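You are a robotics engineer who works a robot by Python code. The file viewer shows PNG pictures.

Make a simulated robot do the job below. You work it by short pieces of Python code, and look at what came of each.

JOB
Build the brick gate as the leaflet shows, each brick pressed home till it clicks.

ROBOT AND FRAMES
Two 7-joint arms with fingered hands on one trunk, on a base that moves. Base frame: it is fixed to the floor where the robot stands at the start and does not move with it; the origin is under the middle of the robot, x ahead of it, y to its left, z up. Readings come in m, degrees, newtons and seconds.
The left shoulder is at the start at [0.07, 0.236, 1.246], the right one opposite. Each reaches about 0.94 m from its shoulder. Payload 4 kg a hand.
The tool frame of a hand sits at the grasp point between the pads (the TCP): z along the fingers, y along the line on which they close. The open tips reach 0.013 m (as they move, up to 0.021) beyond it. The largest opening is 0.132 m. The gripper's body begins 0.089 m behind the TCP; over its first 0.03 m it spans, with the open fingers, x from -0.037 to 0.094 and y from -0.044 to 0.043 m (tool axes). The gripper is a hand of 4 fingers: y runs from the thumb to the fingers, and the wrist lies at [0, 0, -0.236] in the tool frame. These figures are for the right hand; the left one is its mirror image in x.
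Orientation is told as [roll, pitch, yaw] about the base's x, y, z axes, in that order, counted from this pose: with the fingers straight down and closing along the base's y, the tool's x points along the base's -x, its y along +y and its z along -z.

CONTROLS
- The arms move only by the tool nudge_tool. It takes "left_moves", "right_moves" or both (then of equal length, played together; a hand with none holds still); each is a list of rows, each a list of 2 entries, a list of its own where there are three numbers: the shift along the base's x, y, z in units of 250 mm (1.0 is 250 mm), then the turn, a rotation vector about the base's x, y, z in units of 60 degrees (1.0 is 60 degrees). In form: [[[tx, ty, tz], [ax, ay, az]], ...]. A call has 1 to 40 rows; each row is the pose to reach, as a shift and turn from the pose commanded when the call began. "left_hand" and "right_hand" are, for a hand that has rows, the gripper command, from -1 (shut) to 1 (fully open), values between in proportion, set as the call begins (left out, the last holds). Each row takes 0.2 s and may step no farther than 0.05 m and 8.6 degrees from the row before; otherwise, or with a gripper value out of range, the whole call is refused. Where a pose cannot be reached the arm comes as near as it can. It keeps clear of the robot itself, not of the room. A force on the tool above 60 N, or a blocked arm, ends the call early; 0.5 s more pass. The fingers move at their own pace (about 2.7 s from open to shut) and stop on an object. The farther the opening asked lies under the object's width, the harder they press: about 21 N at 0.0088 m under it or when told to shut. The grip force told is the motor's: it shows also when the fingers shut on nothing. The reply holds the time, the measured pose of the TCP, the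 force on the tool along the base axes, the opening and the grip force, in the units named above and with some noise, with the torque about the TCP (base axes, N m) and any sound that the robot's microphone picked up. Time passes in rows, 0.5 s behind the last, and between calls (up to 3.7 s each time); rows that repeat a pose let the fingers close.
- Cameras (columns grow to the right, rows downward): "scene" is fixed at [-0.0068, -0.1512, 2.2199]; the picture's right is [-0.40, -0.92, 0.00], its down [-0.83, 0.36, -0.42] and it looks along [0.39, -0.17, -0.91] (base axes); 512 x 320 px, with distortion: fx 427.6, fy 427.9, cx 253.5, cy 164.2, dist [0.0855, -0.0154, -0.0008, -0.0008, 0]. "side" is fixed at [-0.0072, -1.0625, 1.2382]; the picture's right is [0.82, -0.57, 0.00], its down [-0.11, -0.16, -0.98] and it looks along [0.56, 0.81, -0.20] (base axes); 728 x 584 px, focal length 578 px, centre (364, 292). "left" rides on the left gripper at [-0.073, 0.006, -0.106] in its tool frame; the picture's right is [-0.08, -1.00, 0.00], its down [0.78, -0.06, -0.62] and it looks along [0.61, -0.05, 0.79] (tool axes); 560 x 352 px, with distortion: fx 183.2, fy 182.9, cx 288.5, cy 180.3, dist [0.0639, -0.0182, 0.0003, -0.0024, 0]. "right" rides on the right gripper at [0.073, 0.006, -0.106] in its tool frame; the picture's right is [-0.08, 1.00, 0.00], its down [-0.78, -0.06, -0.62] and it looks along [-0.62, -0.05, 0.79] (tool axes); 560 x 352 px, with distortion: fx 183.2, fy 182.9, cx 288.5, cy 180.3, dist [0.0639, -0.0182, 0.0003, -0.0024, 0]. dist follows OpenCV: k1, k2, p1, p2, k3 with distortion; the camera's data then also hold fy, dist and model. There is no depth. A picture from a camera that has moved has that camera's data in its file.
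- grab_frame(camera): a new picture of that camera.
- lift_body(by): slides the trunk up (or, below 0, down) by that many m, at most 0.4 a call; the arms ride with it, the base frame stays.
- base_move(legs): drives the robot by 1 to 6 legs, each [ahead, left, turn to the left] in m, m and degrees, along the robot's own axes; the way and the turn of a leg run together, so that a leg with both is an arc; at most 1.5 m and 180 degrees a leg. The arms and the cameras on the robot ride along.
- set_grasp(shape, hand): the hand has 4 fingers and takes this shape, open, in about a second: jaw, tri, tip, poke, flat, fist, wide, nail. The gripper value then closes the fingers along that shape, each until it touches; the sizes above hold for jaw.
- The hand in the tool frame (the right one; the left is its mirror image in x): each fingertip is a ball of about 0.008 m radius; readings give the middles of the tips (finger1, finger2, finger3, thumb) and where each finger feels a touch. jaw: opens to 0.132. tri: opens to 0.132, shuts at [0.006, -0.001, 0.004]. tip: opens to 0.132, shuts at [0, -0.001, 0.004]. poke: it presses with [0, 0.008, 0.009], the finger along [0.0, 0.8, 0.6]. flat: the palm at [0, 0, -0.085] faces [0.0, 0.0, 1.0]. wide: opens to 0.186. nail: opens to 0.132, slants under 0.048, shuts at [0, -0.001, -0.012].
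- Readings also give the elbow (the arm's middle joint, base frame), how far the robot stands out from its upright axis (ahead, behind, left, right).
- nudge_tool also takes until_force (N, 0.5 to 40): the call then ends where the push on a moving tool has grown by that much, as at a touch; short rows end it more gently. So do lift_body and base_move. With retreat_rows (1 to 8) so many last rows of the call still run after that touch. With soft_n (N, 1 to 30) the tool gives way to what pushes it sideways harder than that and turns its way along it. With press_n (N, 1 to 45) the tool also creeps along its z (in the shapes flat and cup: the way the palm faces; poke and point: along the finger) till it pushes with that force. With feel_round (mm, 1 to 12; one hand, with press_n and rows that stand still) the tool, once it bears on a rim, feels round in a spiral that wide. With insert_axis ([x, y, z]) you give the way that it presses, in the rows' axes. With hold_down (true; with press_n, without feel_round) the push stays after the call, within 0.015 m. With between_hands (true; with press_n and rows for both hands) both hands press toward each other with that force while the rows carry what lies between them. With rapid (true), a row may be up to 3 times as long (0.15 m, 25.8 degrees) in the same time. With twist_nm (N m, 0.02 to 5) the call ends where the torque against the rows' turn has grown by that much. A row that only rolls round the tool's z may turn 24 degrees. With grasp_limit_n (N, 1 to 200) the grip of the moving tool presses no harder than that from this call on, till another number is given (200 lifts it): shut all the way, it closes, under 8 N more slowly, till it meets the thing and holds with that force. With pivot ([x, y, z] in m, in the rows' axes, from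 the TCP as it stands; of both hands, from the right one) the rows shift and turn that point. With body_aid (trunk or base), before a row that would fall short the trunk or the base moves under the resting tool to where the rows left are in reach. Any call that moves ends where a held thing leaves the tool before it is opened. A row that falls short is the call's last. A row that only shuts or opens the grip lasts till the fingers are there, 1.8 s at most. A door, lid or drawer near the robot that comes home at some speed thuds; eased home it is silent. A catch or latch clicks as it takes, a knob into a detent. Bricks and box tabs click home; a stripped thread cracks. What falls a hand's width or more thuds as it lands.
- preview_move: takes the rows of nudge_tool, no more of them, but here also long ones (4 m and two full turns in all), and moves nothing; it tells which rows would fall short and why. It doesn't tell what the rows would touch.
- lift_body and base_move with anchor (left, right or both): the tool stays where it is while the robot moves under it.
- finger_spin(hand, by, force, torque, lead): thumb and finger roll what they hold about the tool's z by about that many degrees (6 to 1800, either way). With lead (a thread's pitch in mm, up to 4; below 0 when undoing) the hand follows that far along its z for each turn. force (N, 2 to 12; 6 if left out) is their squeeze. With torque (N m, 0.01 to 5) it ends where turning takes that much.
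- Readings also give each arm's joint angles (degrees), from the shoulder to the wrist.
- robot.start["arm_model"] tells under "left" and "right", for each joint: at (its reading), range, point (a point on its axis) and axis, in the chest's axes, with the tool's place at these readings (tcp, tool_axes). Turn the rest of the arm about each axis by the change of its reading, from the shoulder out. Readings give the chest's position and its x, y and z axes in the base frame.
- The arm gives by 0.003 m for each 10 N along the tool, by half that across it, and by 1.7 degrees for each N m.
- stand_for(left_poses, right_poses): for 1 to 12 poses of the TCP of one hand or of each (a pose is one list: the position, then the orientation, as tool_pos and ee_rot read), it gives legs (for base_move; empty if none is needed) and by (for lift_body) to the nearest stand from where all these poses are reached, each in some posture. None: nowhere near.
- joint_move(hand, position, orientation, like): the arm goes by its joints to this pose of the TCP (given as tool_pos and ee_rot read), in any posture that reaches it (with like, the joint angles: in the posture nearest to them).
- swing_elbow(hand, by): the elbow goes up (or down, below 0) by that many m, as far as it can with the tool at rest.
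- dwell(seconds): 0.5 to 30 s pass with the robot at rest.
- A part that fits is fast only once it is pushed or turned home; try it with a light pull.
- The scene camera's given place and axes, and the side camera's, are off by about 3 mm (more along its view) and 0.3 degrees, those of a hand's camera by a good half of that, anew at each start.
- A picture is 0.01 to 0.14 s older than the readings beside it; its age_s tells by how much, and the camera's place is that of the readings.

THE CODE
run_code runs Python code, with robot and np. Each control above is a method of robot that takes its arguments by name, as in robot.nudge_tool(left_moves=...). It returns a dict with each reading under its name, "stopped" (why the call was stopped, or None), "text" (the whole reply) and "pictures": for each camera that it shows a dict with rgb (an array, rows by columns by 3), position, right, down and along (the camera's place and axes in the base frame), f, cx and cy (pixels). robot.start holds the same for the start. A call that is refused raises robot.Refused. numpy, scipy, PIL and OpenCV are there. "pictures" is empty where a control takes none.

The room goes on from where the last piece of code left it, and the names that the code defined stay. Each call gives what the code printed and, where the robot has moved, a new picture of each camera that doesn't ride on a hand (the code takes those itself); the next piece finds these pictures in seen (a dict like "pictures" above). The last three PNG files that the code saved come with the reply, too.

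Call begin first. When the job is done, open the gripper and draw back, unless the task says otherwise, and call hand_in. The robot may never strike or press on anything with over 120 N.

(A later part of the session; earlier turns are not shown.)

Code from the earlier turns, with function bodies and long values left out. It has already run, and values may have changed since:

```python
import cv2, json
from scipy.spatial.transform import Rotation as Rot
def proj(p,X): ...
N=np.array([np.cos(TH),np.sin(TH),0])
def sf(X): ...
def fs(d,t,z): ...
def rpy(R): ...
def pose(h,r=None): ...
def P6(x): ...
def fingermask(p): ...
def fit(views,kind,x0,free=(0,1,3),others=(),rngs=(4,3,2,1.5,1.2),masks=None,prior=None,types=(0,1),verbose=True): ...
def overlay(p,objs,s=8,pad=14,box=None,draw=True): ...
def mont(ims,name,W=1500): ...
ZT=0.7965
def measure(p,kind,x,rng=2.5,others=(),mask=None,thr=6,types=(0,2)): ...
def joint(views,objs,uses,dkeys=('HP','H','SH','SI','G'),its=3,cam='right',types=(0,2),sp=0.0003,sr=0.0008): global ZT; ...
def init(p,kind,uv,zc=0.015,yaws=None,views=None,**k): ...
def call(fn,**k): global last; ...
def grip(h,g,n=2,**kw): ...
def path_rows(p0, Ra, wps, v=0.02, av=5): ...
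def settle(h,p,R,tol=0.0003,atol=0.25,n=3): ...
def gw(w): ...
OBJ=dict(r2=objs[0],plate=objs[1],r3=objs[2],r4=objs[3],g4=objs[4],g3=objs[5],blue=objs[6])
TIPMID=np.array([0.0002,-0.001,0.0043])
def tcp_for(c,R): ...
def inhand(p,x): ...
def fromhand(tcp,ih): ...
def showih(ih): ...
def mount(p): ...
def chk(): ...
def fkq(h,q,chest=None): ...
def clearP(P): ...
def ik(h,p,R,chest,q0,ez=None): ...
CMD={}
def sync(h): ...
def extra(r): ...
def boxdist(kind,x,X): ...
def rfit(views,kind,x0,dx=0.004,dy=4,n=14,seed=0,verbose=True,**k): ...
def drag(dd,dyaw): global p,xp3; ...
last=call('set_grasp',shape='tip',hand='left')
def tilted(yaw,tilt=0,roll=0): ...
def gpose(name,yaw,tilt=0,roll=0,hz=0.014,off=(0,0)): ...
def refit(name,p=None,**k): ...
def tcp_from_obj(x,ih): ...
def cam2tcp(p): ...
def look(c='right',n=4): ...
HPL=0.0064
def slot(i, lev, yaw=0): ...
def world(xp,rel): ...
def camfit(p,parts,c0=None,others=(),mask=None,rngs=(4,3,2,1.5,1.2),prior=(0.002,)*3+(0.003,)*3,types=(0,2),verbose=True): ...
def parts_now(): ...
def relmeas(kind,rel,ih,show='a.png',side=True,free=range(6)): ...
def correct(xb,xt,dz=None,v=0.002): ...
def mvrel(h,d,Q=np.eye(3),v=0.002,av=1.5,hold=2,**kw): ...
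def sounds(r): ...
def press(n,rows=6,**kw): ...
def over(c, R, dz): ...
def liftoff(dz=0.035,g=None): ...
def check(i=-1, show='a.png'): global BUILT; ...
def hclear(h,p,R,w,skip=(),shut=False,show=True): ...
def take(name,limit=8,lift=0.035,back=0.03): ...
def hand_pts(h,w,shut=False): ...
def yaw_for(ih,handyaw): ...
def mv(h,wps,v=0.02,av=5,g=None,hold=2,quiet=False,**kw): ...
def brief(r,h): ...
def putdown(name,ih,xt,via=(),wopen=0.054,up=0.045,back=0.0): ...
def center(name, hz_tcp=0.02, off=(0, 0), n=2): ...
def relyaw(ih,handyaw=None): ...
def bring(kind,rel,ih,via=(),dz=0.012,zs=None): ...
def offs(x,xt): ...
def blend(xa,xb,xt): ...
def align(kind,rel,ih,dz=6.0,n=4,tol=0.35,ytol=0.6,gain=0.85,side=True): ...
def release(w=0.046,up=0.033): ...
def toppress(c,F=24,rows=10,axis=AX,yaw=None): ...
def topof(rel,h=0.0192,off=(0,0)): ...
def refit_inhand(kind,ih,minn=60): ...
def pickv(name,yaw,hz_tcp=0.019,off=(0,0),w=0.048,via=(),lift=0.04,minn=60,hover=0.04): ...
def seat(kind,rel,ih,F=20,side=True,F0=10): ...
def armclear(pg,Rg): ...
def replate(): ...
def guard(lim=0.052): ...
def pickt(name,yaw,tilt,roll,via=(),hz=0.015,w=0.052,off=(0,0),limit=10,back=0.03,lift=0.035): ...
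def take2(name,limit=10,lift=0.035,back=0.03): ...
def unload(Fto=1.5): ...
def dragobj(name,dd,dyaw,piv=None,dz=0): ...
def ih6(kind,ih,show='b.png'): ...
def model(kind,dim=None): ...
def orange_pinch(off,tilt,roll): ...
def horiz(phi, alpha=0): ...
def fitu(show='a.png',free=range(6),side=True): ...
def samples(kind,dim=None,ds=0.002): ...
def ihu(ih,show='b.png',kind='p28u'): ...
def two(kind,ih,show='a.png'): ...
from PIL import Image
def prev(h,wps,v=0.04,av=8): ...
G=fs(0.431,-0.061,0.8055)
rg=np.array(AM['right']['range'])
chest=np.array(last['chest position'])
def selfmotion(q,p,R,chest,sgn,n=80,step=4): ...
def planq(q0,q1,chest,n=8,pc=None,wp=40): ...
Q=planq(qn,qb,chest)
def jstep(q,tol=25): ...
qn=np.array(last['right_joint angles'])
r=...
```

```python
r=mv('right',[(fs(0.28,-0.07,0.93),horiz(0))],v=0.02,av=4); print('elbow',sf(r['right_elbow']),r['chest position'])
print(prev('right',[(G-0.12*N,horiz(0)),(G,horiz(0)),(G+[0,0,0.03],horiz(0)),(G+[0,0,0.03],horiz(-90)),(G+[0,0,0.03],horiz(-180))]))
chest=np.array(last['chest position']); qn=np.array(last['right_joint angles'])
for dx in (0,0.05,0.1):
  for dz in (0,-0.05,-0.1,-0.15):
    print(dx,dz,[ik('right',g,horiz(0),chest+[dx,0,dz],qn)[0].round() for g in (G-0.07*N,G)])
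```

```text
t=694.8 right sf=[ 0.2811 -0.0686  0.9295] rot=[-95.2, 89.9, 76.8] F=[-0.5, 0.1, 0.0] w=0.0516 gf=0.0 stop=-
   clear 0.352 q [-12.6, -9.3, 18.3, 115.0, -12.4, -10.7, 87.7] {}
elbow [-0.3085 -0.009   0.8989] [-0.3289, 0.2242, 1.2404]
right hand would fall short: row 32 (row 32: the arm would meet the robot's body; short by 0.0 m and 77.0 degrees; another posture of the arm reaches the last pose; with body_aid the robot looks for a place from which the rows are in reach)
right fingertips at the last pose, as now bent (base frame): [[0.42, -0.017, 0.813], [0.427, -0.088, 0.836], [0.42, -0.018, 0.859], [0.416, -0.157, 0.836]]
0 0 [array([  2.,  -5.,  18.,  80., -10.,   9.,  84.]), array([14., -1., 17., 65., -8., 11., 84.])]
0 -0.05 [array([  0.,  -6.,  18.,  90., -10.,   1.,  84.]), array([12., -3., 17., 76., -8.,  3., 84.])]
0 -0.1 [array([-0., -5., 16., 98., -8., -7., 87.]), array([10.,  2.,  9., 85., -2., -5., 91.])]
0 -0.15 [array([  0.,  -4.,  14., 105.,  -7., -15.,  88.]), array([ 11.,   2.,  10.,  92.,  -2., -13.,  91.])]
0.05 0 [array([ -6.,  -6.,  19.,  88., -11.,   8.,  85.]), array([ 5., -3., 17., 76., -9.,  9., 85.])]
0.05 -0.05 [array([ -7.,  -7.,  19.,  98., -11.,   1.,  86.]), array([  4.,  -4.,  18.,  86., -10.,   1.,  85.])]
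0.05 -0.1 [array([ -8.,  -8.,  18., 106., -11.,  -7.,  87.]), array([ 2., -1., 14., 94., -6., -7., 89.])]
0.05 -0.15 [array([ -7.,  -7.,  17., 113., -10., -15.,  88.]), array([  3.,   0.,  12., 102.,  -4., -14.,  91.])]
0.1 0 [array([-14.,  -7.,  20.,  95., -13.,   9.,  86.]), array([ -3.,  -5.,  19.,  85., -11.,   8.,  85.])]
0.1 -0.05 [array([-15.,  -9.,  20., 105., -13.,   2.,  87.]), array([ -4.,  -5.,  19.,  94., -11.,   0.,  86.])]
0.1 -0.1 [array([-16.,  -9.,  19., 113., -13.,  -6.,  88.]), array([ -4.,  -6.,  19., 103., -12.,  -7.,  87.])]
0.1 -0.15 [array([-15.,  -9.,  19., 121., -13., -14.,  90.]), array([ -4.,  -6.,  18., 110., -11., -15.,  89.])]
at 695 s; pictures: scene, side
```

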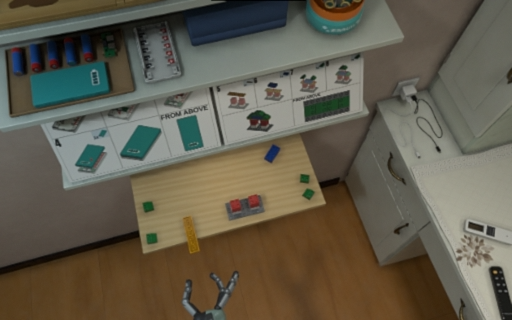

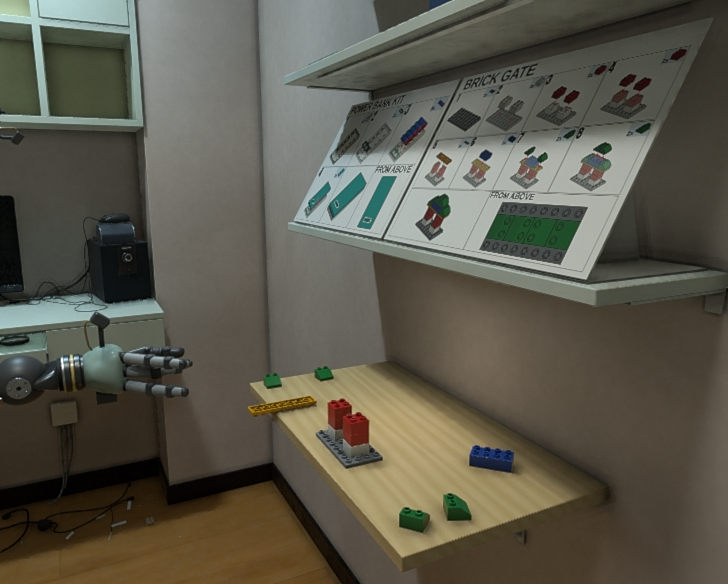

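```python
r=call('lift_body',by=-0.08); CMD.clear(); brief(r,'right')
y=OBJ['orange'][1]; Rp_=P6(y)[0]; ax=-Rp_[:,0]  # plate's long axis, pointing inward
print(ax,N)
Qy=Rot.from_euler('z',y[3]-172,degrees=True).as_matrix()
def hz(phi): return Qy@horiz(phi)
cg=y[:3]-ax*0.028+[0,0,0.0034]; Gp=tcp_for(cg,hz(0)); print(sf(Gp),sf(cg))
r=mv('right',[(Gp-0.06*ax+[0,0,0.02],hz(0))],v=0.012,av=4,g=gw(0.052)); print('elbow',sf(r['right_elbow']))
print(prev('right',[(Gp,hz(0)),(Gp+[0,0,0.03],hz(0)),(Gp+[0,0,0.03],hz(-90)),(Gp+[0,0,0.03],hz(-175))]))
p=look(); ps=look('side',6)
mont([overlay(p,[('p28u',y)],s=3,pad=80),overlay(ps,[('p28u',y)],s=6,pad=50)],'a.png',W=1800)
```

```text
t=696.4 right sf=[ 0.2799 -0.0688  0.8511] rot=[-97.4, 89.9, 74.7] F=[-0.1, -0.3, 0.7] w=0.0516 gf=0.1 stop=-
[ 0.9914 -0.1312 -0.    ] [ 0.9903 -0.1392  0.    ]
[ 0.4322 -0.0619  0.8053] [ 0.4365 -0.0609  0.8055]
t=699.1 right sf=[ 0.3717 -0.0635  0.824 ] rot=[-113.7, 90.0, 58.9] F=[-0.2, 0.3, 0.7] w=0.0516 gf=0.1 stop=-
   clear 0.355 q [1.7, -5.5, 17.4, 96.4, -10.1, -7.1, 85.6] {}
elbow [-0.2204 -0.0197  0.8149]
every row is in reach
right fingertips at the last pose, as now bent (base frame): [[0.422, -0.015, 0.821], [0.429, -0.088, 0.838], [0.421, -0.02, 0.867], [0.419, -0.157, 0.832]]
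at 699 s; pictures: scene, side, a.png
```

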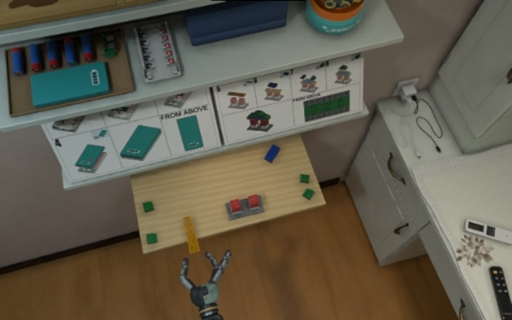

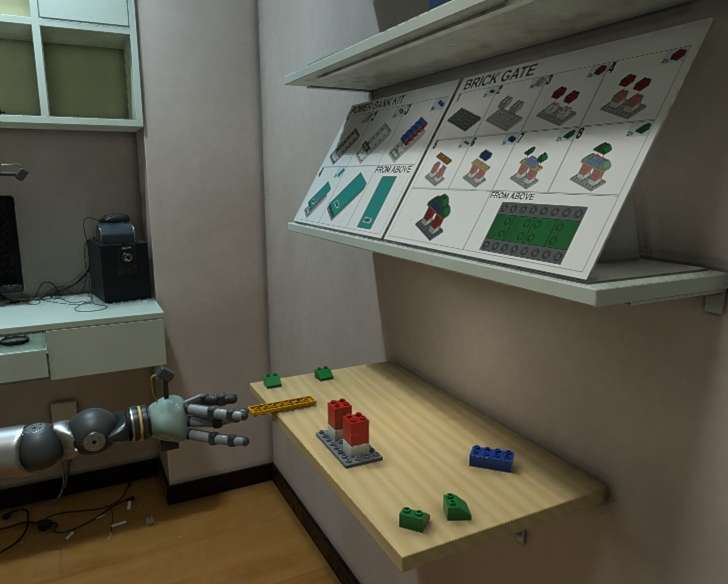

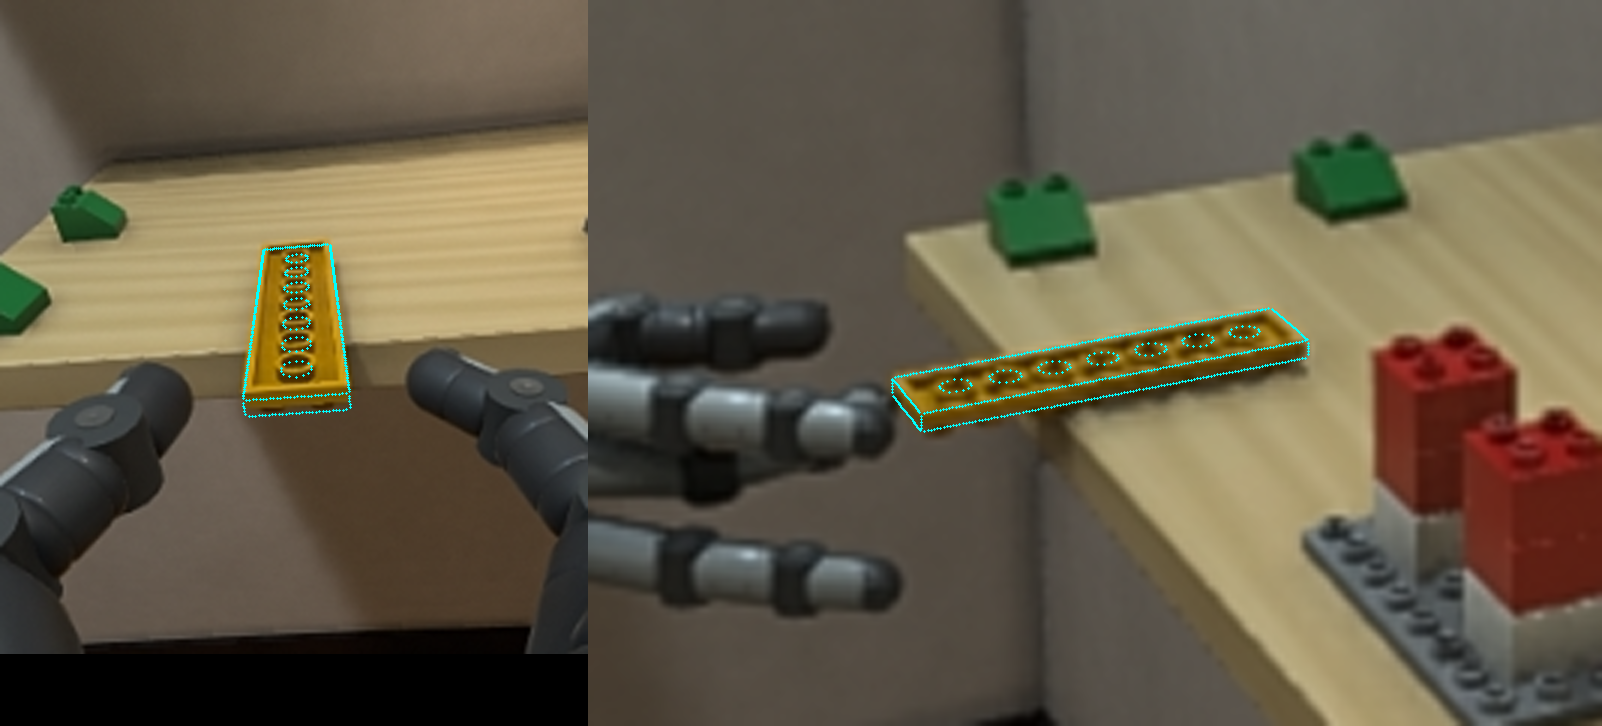

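```python
r=mv('right',[(Gp-0.05*ax,hz(0)),(Gp-0.012*ax,hz(0))],v=0.006,quiet=True)
r=mv('right',[(Gp,hz(0))],v=0.002,until_force=2.5,hold=3)
def pinchmeas(kind,y,show='a.png',free=(0,1,2,3)):
    p=look(); x,_=fit([p],kind,y,free=free,masks=[fingermask(p)],rngs=(3,2,1.5,1.2)); i2=inhand(p,x)
    pp=i2[0].T@(TIPMID-i2[1])*1e3; print('   pinch point',pp.round(2),'tcp read-cam',((p['read'][0]-p['tcp'][0])*1e3).round(1),'tool y in plate',i2[0].T[:,1].round(3),'tool z',i2[0].T[:,2].round(3))
    if show:
        ps=look('side',6); mont([overlay(p,[(kind,x)],s=4,pad=50),overlay(ps,[(kind,x)],s=8,pad=25)],show,W=1900)
    return x,i2,pp
x,i2,pp=pinchmeas('p28u',y); x,i2,pp=pinchmeas('p28u',y,show=None,free=(0,1,3))
```

```text
t=704.6 right sf=[ 0.4321 -0.0626  0.8043] rot=[-97.1, 89.9, 75.6] F=[0.3, 0.1, 0.2] w=0.0516 gf=0.1 stop=stopped in row 10 (right hand): the force on the tool changed by as mu
   clear 0.34 q [11.2, -3.1, 17.3, 81.8, -9.2, -2.4, 84.3] {}
p28u sf [ 0.4668 -0.0609  0.8034] yaw 172.7 tilt [0. 0.] n 267 inl 0.72 med 0.28
   pinch point [29.5   0.46  0.31] tcp read-cam [-0.9  0.3  0.8] tool y in plate [ 0.002  1.    -0.002] tool z [-1.     0.002  0.   ]
p28u sf [ 0.4683 -0.0608  0.8021] yaw 172.94 tilt [0. 0.] n 247 inl 0.63 med 0.31
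   pinch point [30.97  0.39  1.56] tcp read-cam [-0.9  0.3  0.8] tool y in plate [ 0.007  1.    -0.002] tool z [-1.     0.007  0.   ]
at 705 s; pictures: scene, side, a.png
```

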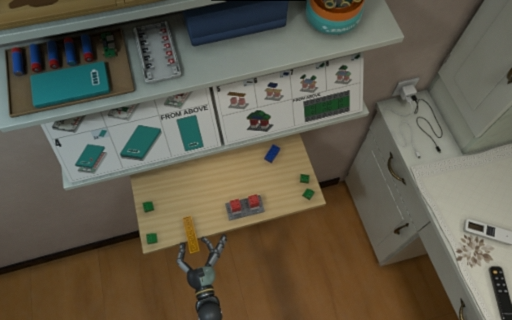

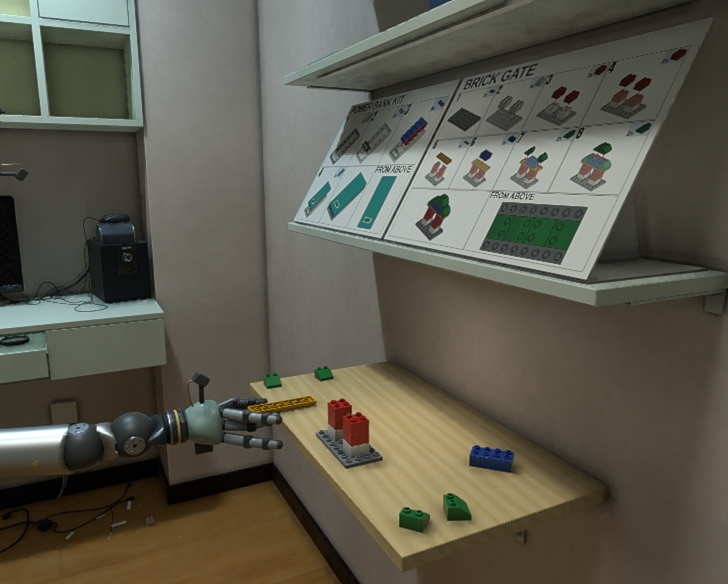

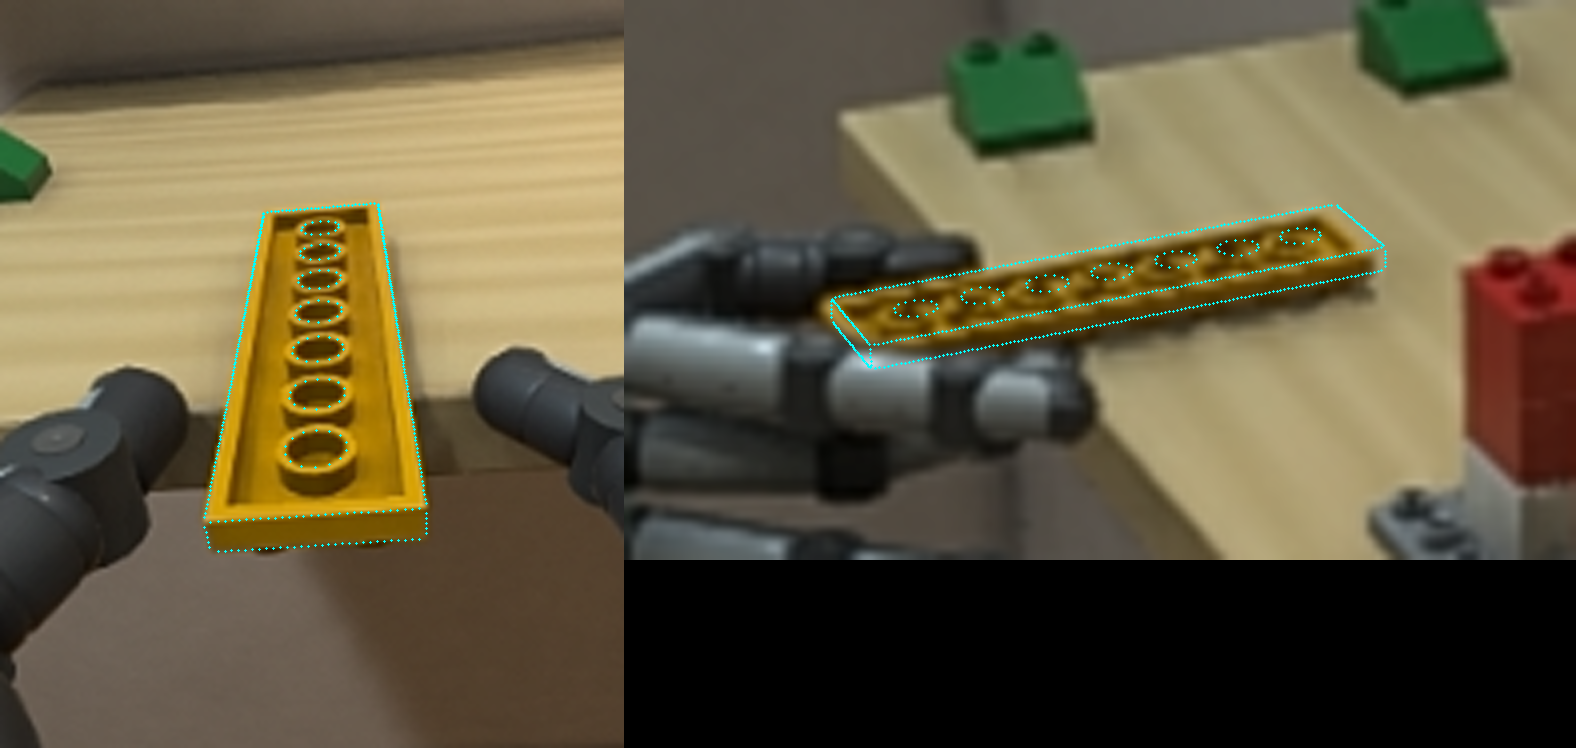

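```python
r=mvrel('right',[0,0,0.0027],v=0.001,g=gw(0.038),hold=4)
x,i2,pp=pinchmeas('p28u',np.r_[fs(0.4668,-0.0609,0.8034),172.7,0,0]); print(last['right_fingertips'])
p=look(); tp,Rt=p['tcp']
tips=np.array(last['right_fingertips'])[[1,3]]@Rt.T+tp
im=np.clip(p['rgb'],0,255).astype(np.uint8); s=8; uv=proj(p,tips); c=uv.mean(0); x0,y0=int(c[0]-70),int(c[1]-40)
big=cv2.resize(im[y0:y0+90,x0:x0+140],None,fx=s,fy=s,interpolation=cv2.INTER_CUBIC)
for X,u in zip(tips,uv):
    d=(X-p['position'])@np.array(p['along']); cv2.circle(big,(int((u[0]-x0+.5)*s),int((u[1]-y0+.5)*s)),int(0.008*183/d*s),(255,0,0),1); cv2.circle(big,(int((u[0]-x0+.5)*s),int((u[1]-y0+.5)*s)),2,(255,0,0),-1)
Image.fromarray(big).save('b.png')
```

```text
t=707.2 right sf=[ 0.4323 -0.0625  0.8076] rot=[-94.9, 89.9, 77.9] F=[-0.3, -0.1, -1.1] w=0.0378 gf=0.0 stop=-
   clear 0.338 q [11.2, -3.1, 17.4, 82.2, -9.2, -2.8, 84.3] {}
p28u sf [ 0.4681 -0.0609  0.8016] yaw 173.47 tilt [0. 0.] n 174 inl 0.57 med 0.32
   pinch point [31.65  1.16  4.04] tcp read-cam [0.3 1.4 2.1] tool y in plate [ 0.018  1.    -0.003] tool z [-1.     0.018 -0.001]
[[0.0232, 0.1032, -0.0117], [0.0001, 0.0267, 0.0059], [-0.0228, 0.1019, -0.0121], [-0.0005, -0.0297, 0.0033]]
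at 707 s; pictures: scene, side, a.png, b.png
```

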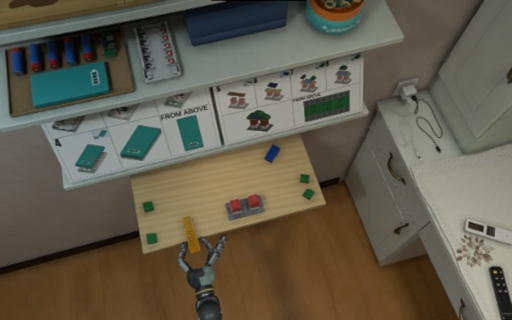

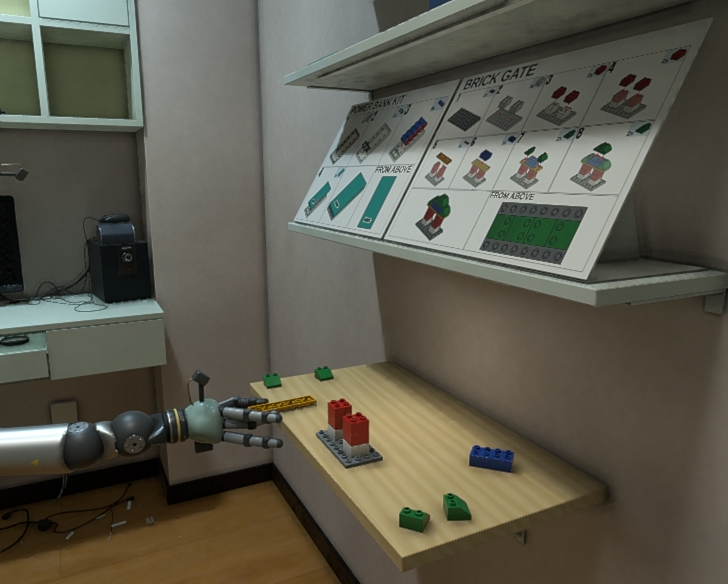

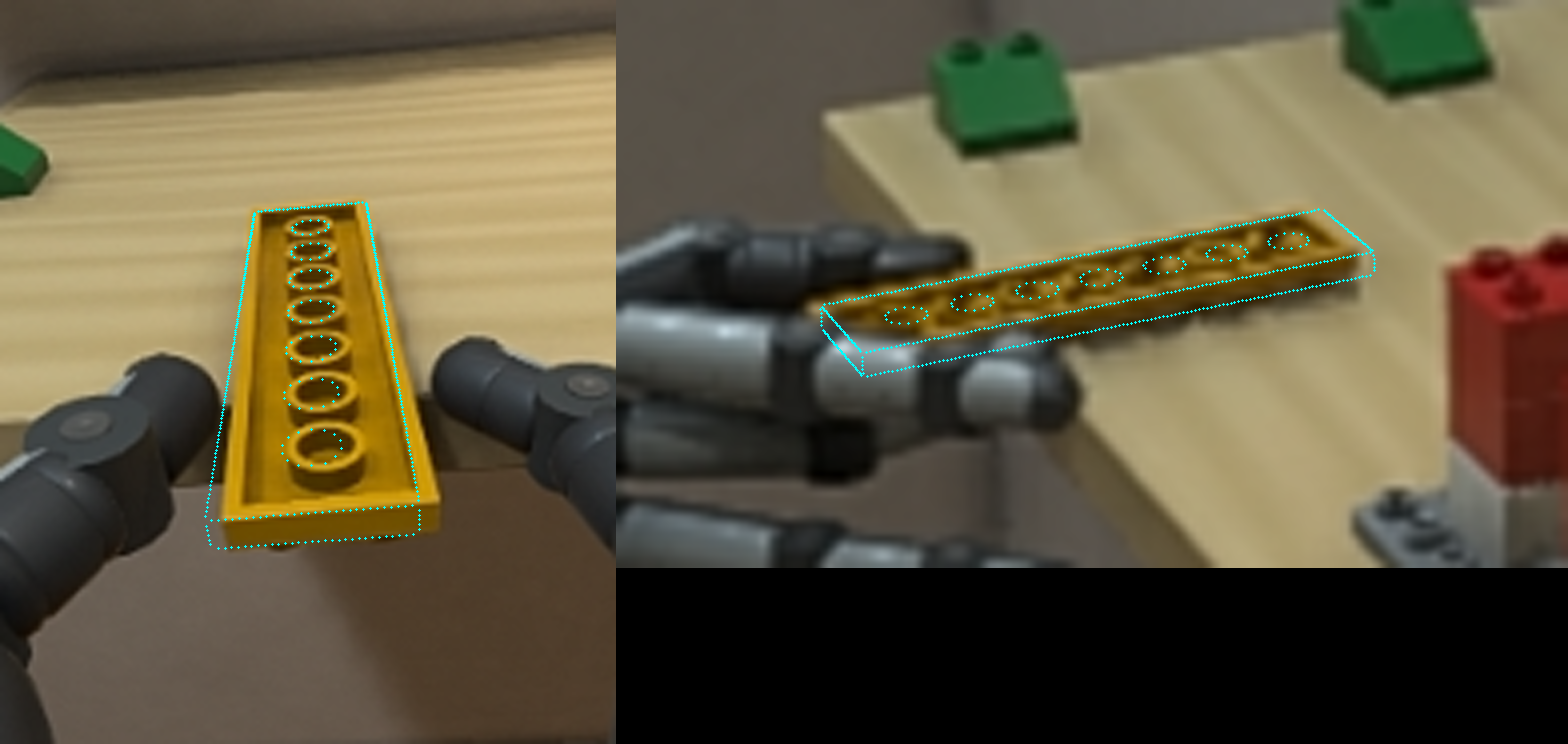

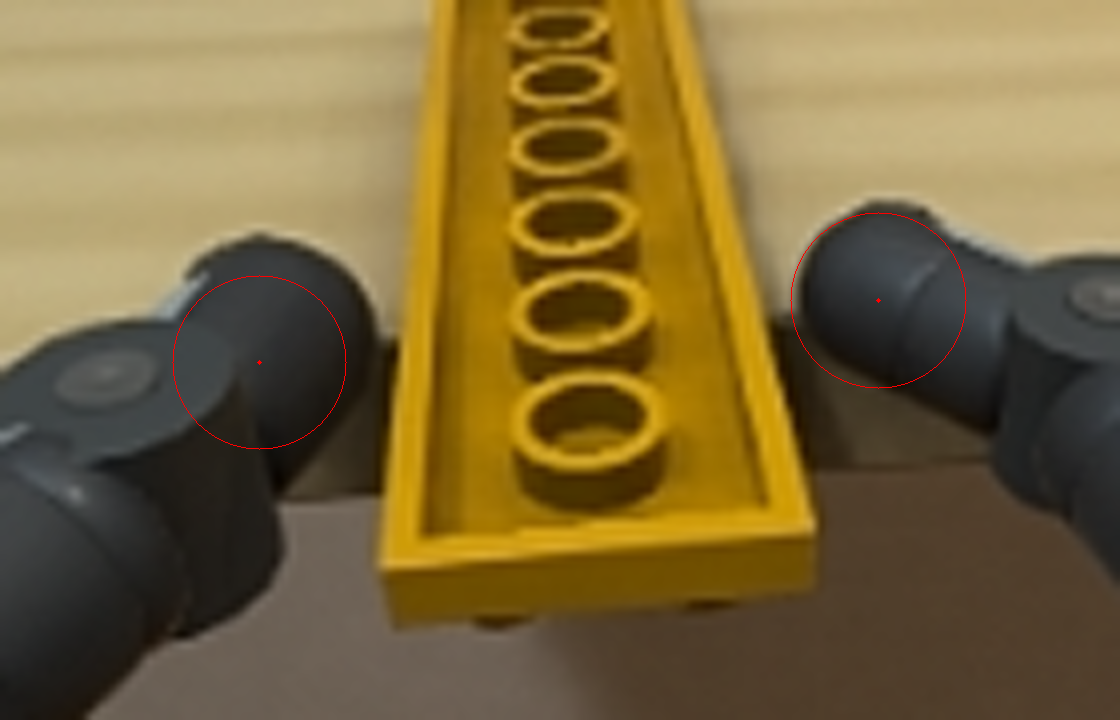

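```python
def pinchmeas(kind,y,show='a.png',free=(0,1,2,3),n=16):
    p=look(); x=rfit([p],kind,y,n=n,dx=0.003,dy=3); x,_=fit([p],kind,x,free=free,masks=[fingermask(p)],rngs=(2,1.5,1.2)); i2=inhand(p,x)
    pp=i2[0].T@(TIPMID-i2[1])*1e3; print('   pinch point',pp.round(2),'tcp read-cam',((p['read'][0]-p['tcp'][0])*1e3).round(1),'tool y in plate',i2[0].T[:,1].round(3),'tool z',i2[0].T[:,2].round(3))
    if show:
        ps=look('side',6); mont([overlay(p,[(kind,x)],s=4,pad=50),overlay(ps,[(kind,x)],s=8,pad=25)],show,W=1900)
    return x,i2,pp
x,i2,pp=pinchmeas('p28u',np.r_[fs(0.4668,-0.0609,0.8025),174.5,0,0]); print(x)
```

```text
p28u sf [ 0.4672 -0.062   0.8025] yaw 175.07 tilt [0. 0.] n 268 inl 0.73 med 0.29
p28u sf [ 0.4669 -0.062   0.8029] yaw 175.07 tilt [0. 0.] n 265 inl 0.72 med 0.23
   pinch point [30.36 -0.75  2.82] tcp read-cam [0.3 1.4 2.1] tool y in plate [ 0.046  0.999 -0.003] tool z [-0.999  0.046 -0.001]
[  0.4537  -0.1264   0.8029 175.0704   0.       0.    ]
at 707 s; pictures: a.png
```

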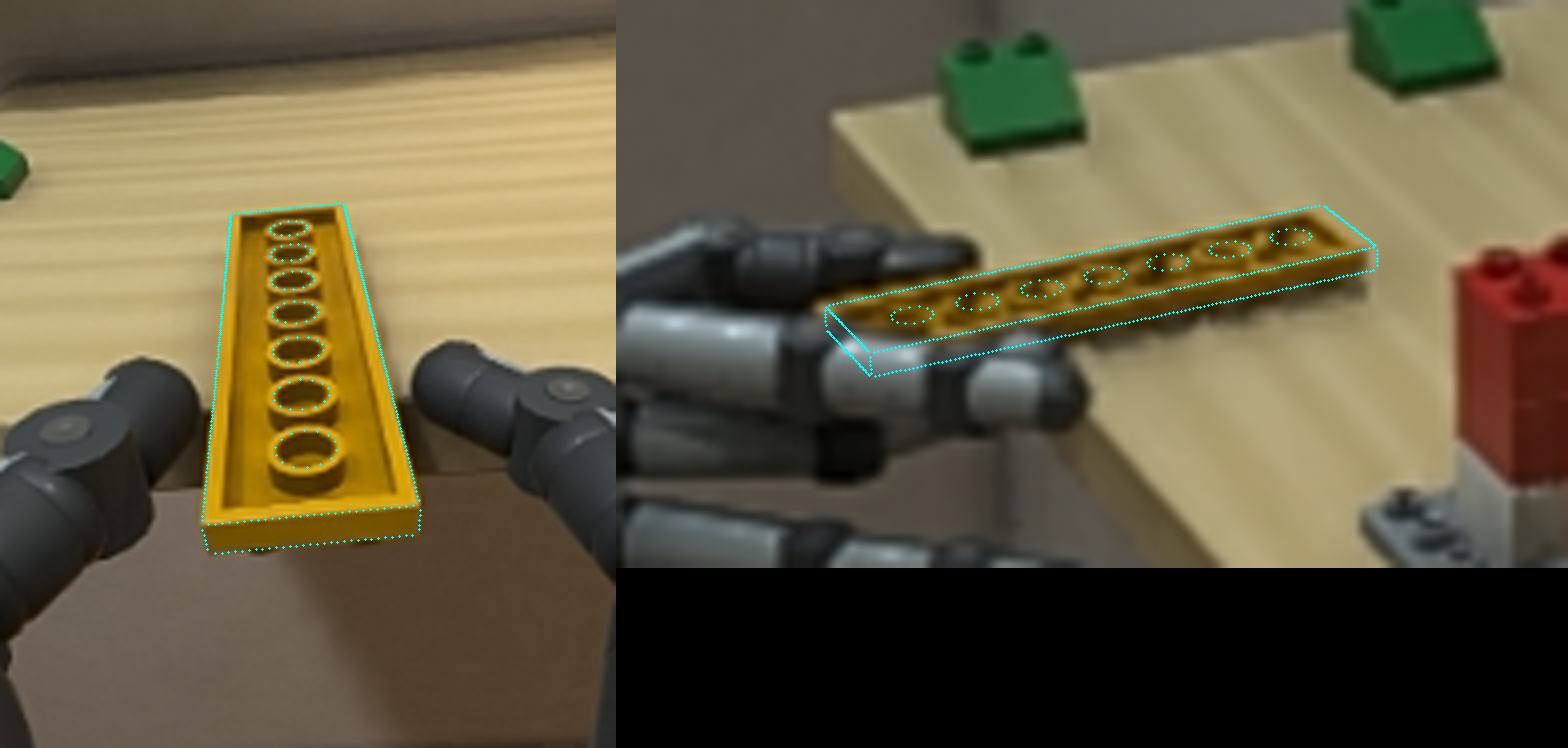

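```python
r=mvrel('right',[0,0,0.0004],v=0.001,hold=1,quiet=True)
r=grip('right',-1,n=5,grasp_limit_n=10); brief(r,'right'); print(extra(r),r['right_fingertips'],sounds(r))
x,i2,pp=pinchmeas('p28u',x+[0,0,0,-1.5,0,0],free=range(6)); print(x)
```

```text
t=709.8 right sf=[ 0.4323 -0.0625  0.8075] rot=[-92.7, 89.9, 79.8] F=[0.2, 0.7, -0.1] w=0.0274 gf=9.7 stop=-
{'right_touch': [None, [-0.0005, 0.0146, 0.0049], None, [0.0, -0.0171, 0.0041]]} [[0.0227, 0.0854, 0.0001], [-0.0002, 0.0202, 0.0045], [-0.0225, 0.0845, 0.0005], [-0.0005, -0.0244, 0.0031]] []
p28u sf [ 0.4661 -0.0621  0.8029] yaw 174.73 tilt [0. 0.] n 257 inl 0.71 med 0.23
p28u sf [ 0.4656 -0.0621  0.8028] yaw 174.74 tilt [0.14 0.48] n 253 inl 0.78 med 0.22
   pinch point [29.17 -0.61  2.56] tcp read-cam [0.3 1.4 2.1] tool y in plate [ 0.04   0.999 -0.001] tool z [-0.999  0.04   0.008]
[  0.4525  -0.1263   0.8028 174.7432   0.1434   0.4815]
at 710 s; pictures: scene, side, a.png
```

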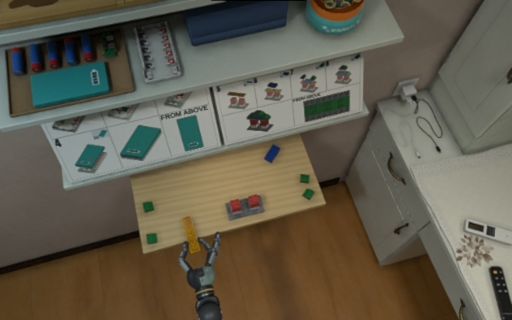

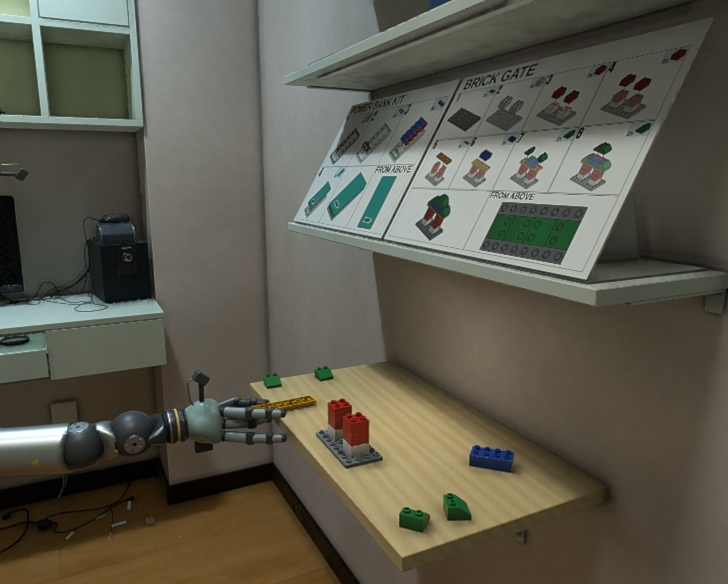

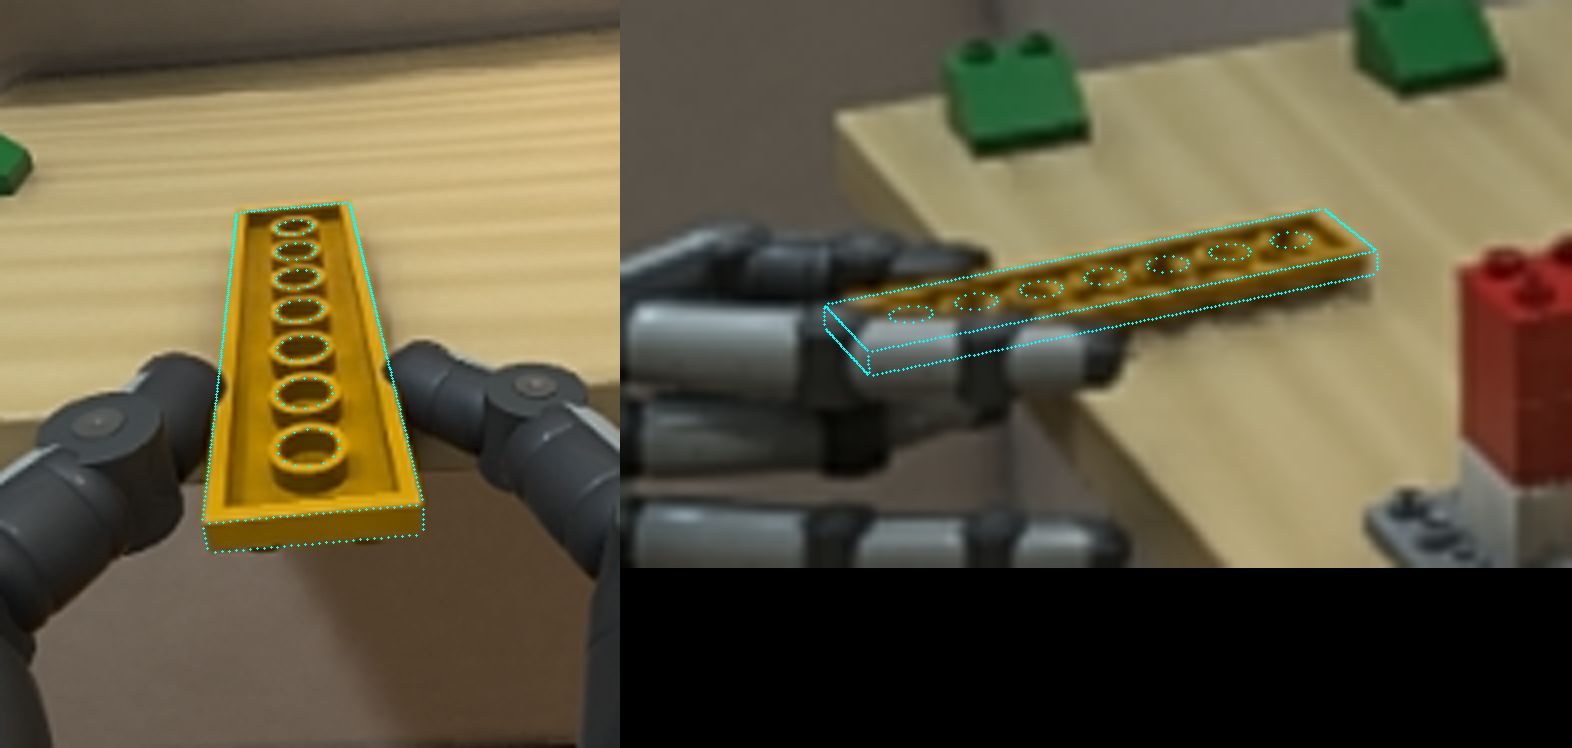

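```python
ih=i2
tp,Rt=CMD['right']
r=mv('right',[(tp+[0,0,0.012],Rt)],v=0.002); ih=ihu(ih,show=None); print(ih[0].round(3))
r=mv('right',[(tp+[0,0,0.04],Rt),(tp+[0,0,0.04]+0.025*N,Rt)],v=0.005); ih=ihu(ih); print(ih[0].round(3))
```

```text
t=712.5 right sf=[ 0.4317 -0.0631  0.8192] rot=[-92.0, 89.9, 80.5] F=[0.5, 0.0, -0.2] w=0.0274 gf=10.4 stop=-
   clear 0.328 q [11.1, -3.4, 17.3, 84.3, -9.1, -4.9, 84.4] {'right_touch': [None, [-0.0005, 0.0143, 0.0054], None, [0.0001, -0.017, 0.0038]]}
p28u sf [ 0.4657 -0.0608  0.8162] yaw 174.8 tilt [0.04 1.99] n 257 inl 0.78 med 0.21
   pinch point in plate frame [29.1 -0.6  2.4]
[[ 0.034  0.004  0.999]
 [ 0.039  0.999 -0.005]
 [-0.999  0.039  0.034]]
t=715.6 right sf=[ 0.4559 -0.0622  0.8471] rot=[-74.9, 89.9, 97.7] F=[1.2, -0.5, 0.9] w=0.0273 gf=10.1 stop=-
   clear 0.292 q [15.3, -2.7, 17.2, 83.3, -8.7, -8.1, 84.3] {'right_touch': [None, [0.0001, 0.0149, 0.0058], None, [0.0008, -0.0169, 0.0036]]}
p28u sf [ 0.4917 -0.0595  0.8439] yaw 174.77 tilt [0.65 2.06] n 252 inl 0.79 med 0.22
   pinch point in plate frame [29.3 -0.6  2.6]
[[ 0.036 -0.006  0.999]
 [ 0.039  0.999  0.004]
 [-0.999  0.038  0.036]]
at 716 s; pictures: scene, side, b.png
```

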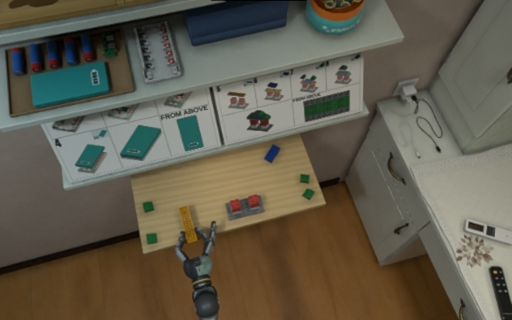

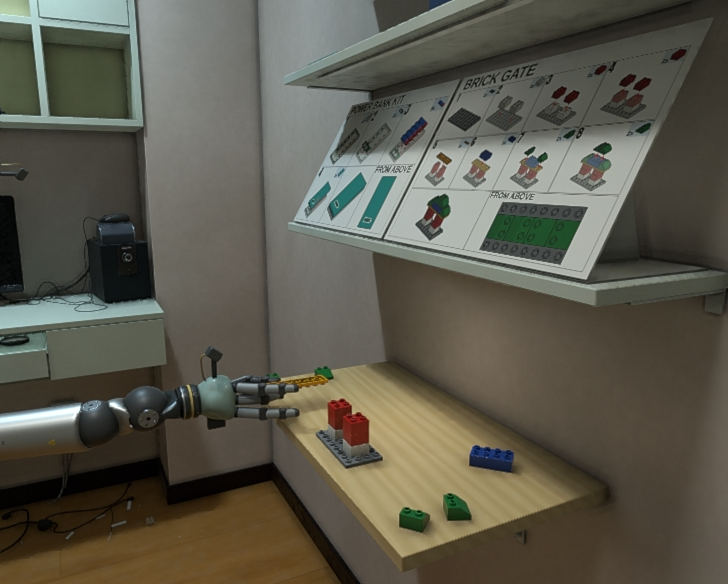

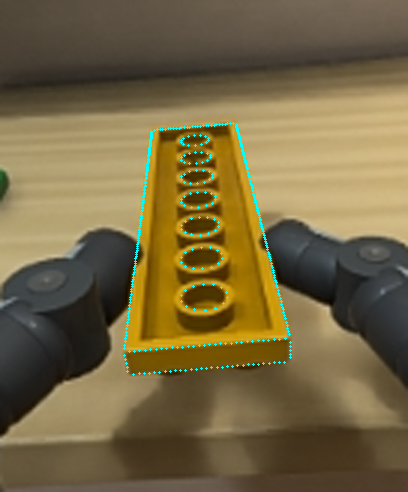

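```python
tp,Rt=CMD['right']; zax=Rt[:,2].copy()
def rollz(deg,av=5):
    tp,Rt=CMD['right']; return mv('right',[(tp,Rot.from_rotvec(np.radians(deg)*zax).as_matrix()@Rt)],av=av)
print((Rot.from_rotvec(np.radians(-90)*zax).as_matrix()@Rt)[:,1])
r=rollz(-90); assert r['right_gripper_width']>0.024
r=rollz(-90); assert r['right_gripper_width']>0.024
# upside-down model -> right-side-up model
Fl=np.diag([1.,-1,-1]); ihr=(ih[0]@Fl,ih[1]+ih[0]@[0,0,HPL])
p=look(); ps=look('side',6); xh=fromhand(p['tcp'],ihr); print(xh,sf(xh[:3]))
mont([overlay(p,[('p28',xh)],s=4,pad=40),overlay(ps,[('p28',xh)],s=8,pad=25)],'a.png',W=1900)
```

```text
[-0.0003 -0.0017  1.    ]
t=720.3 right sf=[ 0.4563 -0.0621  0.8472] rot=[89.8, 0.1, -97.3] F=[-0.2, 0.2, 0.3] w=0.0269 gf=10.2 stop=-
   clear 0.291 q [14.0, 16.9, -8.8, 83.2, 11.5, -8.9, 17.2] {'right_touch': [None, [0.0001, 0.0159, 0.0049], None, [0.0008, -0.0159, 0.0035]]}
t=725.6 right sf=[ 0.4561 -0.0623  0.8468] rot=[70.5, -89.8, -77.7] F=[-0.3, -0.3, 0.2] w=0.0268 gf=10.2 stop=-
   clear 0.29 q [21.6, 34.1, -36.6, 81.7, 29.0, -14.5, -51.6] {'right_touch': [None, [-0.0003, 0.0162, 0.0045], None, [-0.0001, -0.0161, 0.0024]]}
[  0.4767  -0.1315   0.8441 170.5109   0.1036  -2.0808] [ 0.4903 -0.0639  0.8441]
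at 726 s; pictures: scene, side, a.png
```

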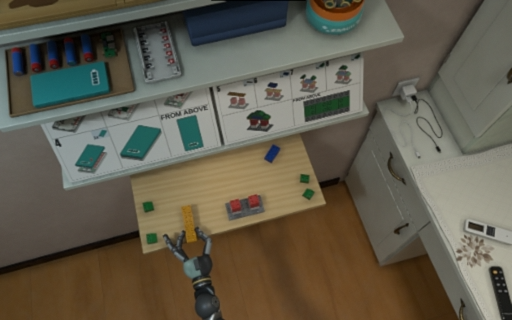

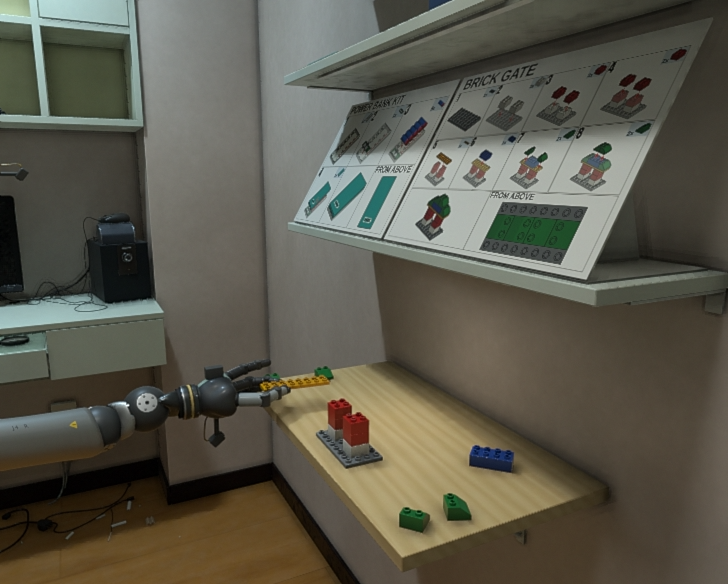

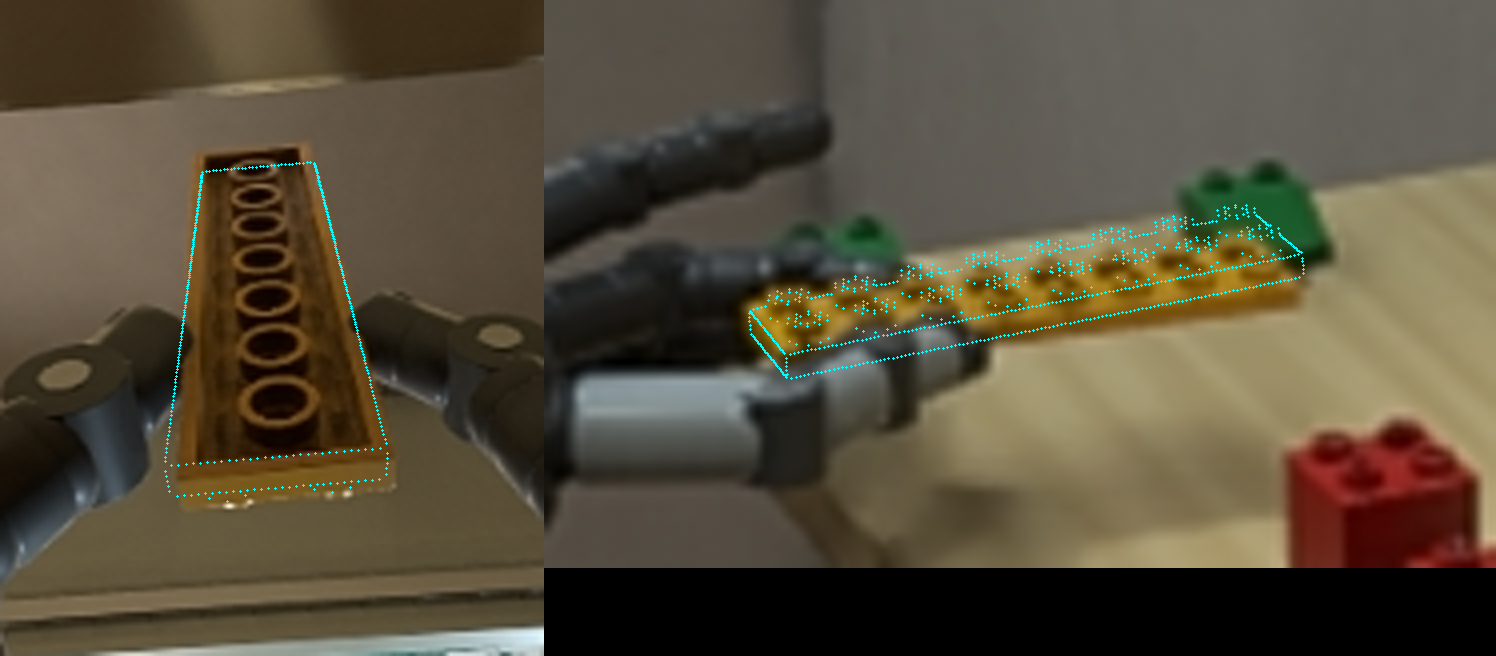

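```python
tp,Rt=CMD['right']; d0=sf(tp)
r=mv('right',[(fs(0.4295,d0[1],d0[2]),Rt)],v=0.004,quiet=True)
r=mv('right',[(fs(0.4295,d0[1],0.812),Rt)],v=0.004,until_force=3)
r=mv('right',[(fs(0.4295,d0[1],0.8055),Rt)],v=0.001,until_force=2)
ps=look('side',6); xs=np.r_[fs(0.462,-0.064,ZT),170.5,0,0]
mont([overlay(ps,[('p28',xs)],s=8,pad=25)],'a.png',W=1900); print(last['right_force'],last.get('right_mean force'))
```

```text
t=730.6 right sf=[ 0.4288 -0.0617  0.8113] rot=[67.9, -89.7, -75.0] F=[0.1, -0.4, 0.6] w=0.0268 gf=9.9 stop=-
   clear 0.334 q [17.3, 33.5, -37.4, 81.6, 32.7, -11.2, -52.1] {'right_touch': [None, [0.0005, 0.0157, 0.005], None, [-0.0001, -0.0156, 0.0037]]}
t=733.0 right sf=[ 0.4282 -0.0615  0.8063] rot=[72.3, -89.7, -79.5] F=[-0.1, -0.3, -0.2] w=0.0268 gf=10.1 stop=-
   clear 0.34 q [17.2, 33.1, -37.6, 80.6, 32.9, -10.4, -52.0] {'right_touch': [None, [-0.0006, 0.0149, 0.0054], None, [-0.0002, -0.0172, 0.0044]]}
[-0.1, -0.3, -0.2] [-0.2, 0.23, -0.73]
at 733 s; pictures: scene, side, a.png
```

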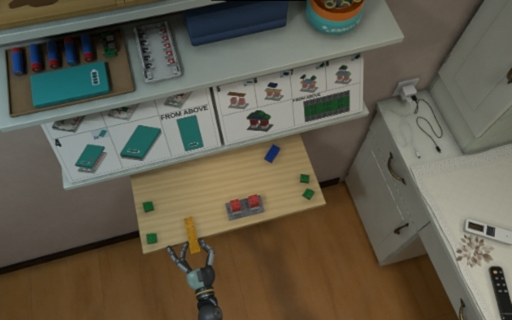

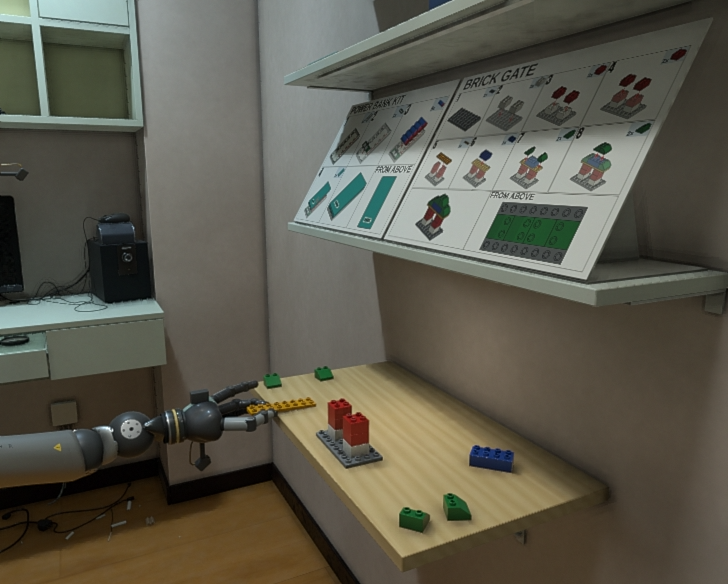

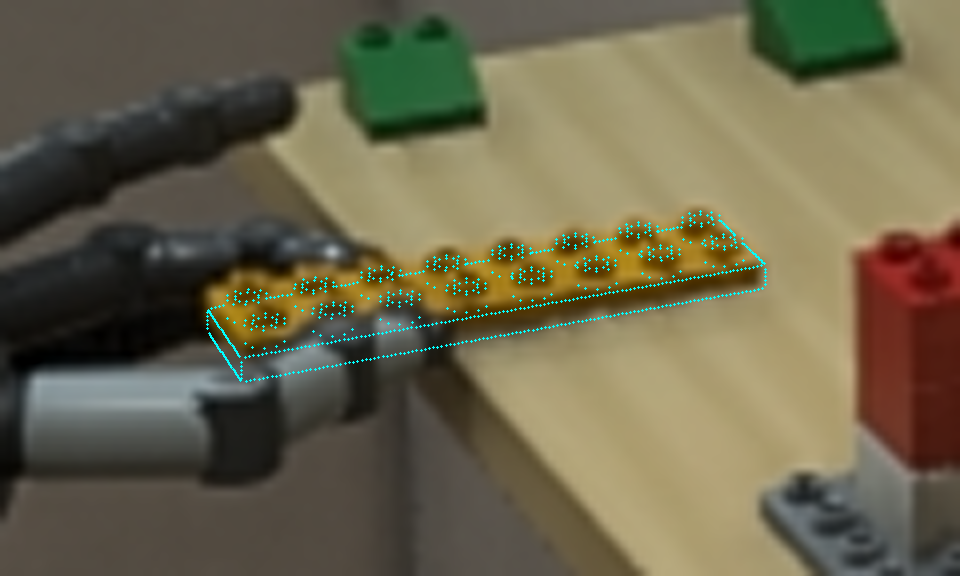

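```python
r=mvrel('right',[0,0,-0.0026],v=0.0007,until_force=2,hold=3)
ps=look('side',6); im1=overlay(ps,[('p28',xs)],s=6,pad=25)
r=grip('right',gw(0.056),n=4); brief(r,'right'); print(extra(r),sounds(r)); sync('right')
ps=look('side',6); im2=overlay(ps,[('p28',xs)],s=6,pad=25)
mont([im1,im2],'a.png',W=1900)
```

```text
t=735.0 right sf=[ 0.4288 -0.0614  0.8042] rot=[74.4, -89.9, -81.7] F=[1.0, 0.1, 0.4] w=0.0269 gf=10.8 stop=-
   clear 0.341 q [17.3, 32.8, -37.6, 80.1, 32.9, -10.0, -51.9] {'right_touch': [None, [0.0, 0.0149, 0.0049], None, [-0.0002, -0.0168, 0.0043]]}
t=737.5 right sf=[ 0.4288 -0.0613  0.8042] rot=[73.7, -89.8, -80.9] F=[0.0, 0.7, 0.1] w=0.0553 gf=0.0 stop=-
{} []
at 738 s; pictures: scene, side, a.png
```

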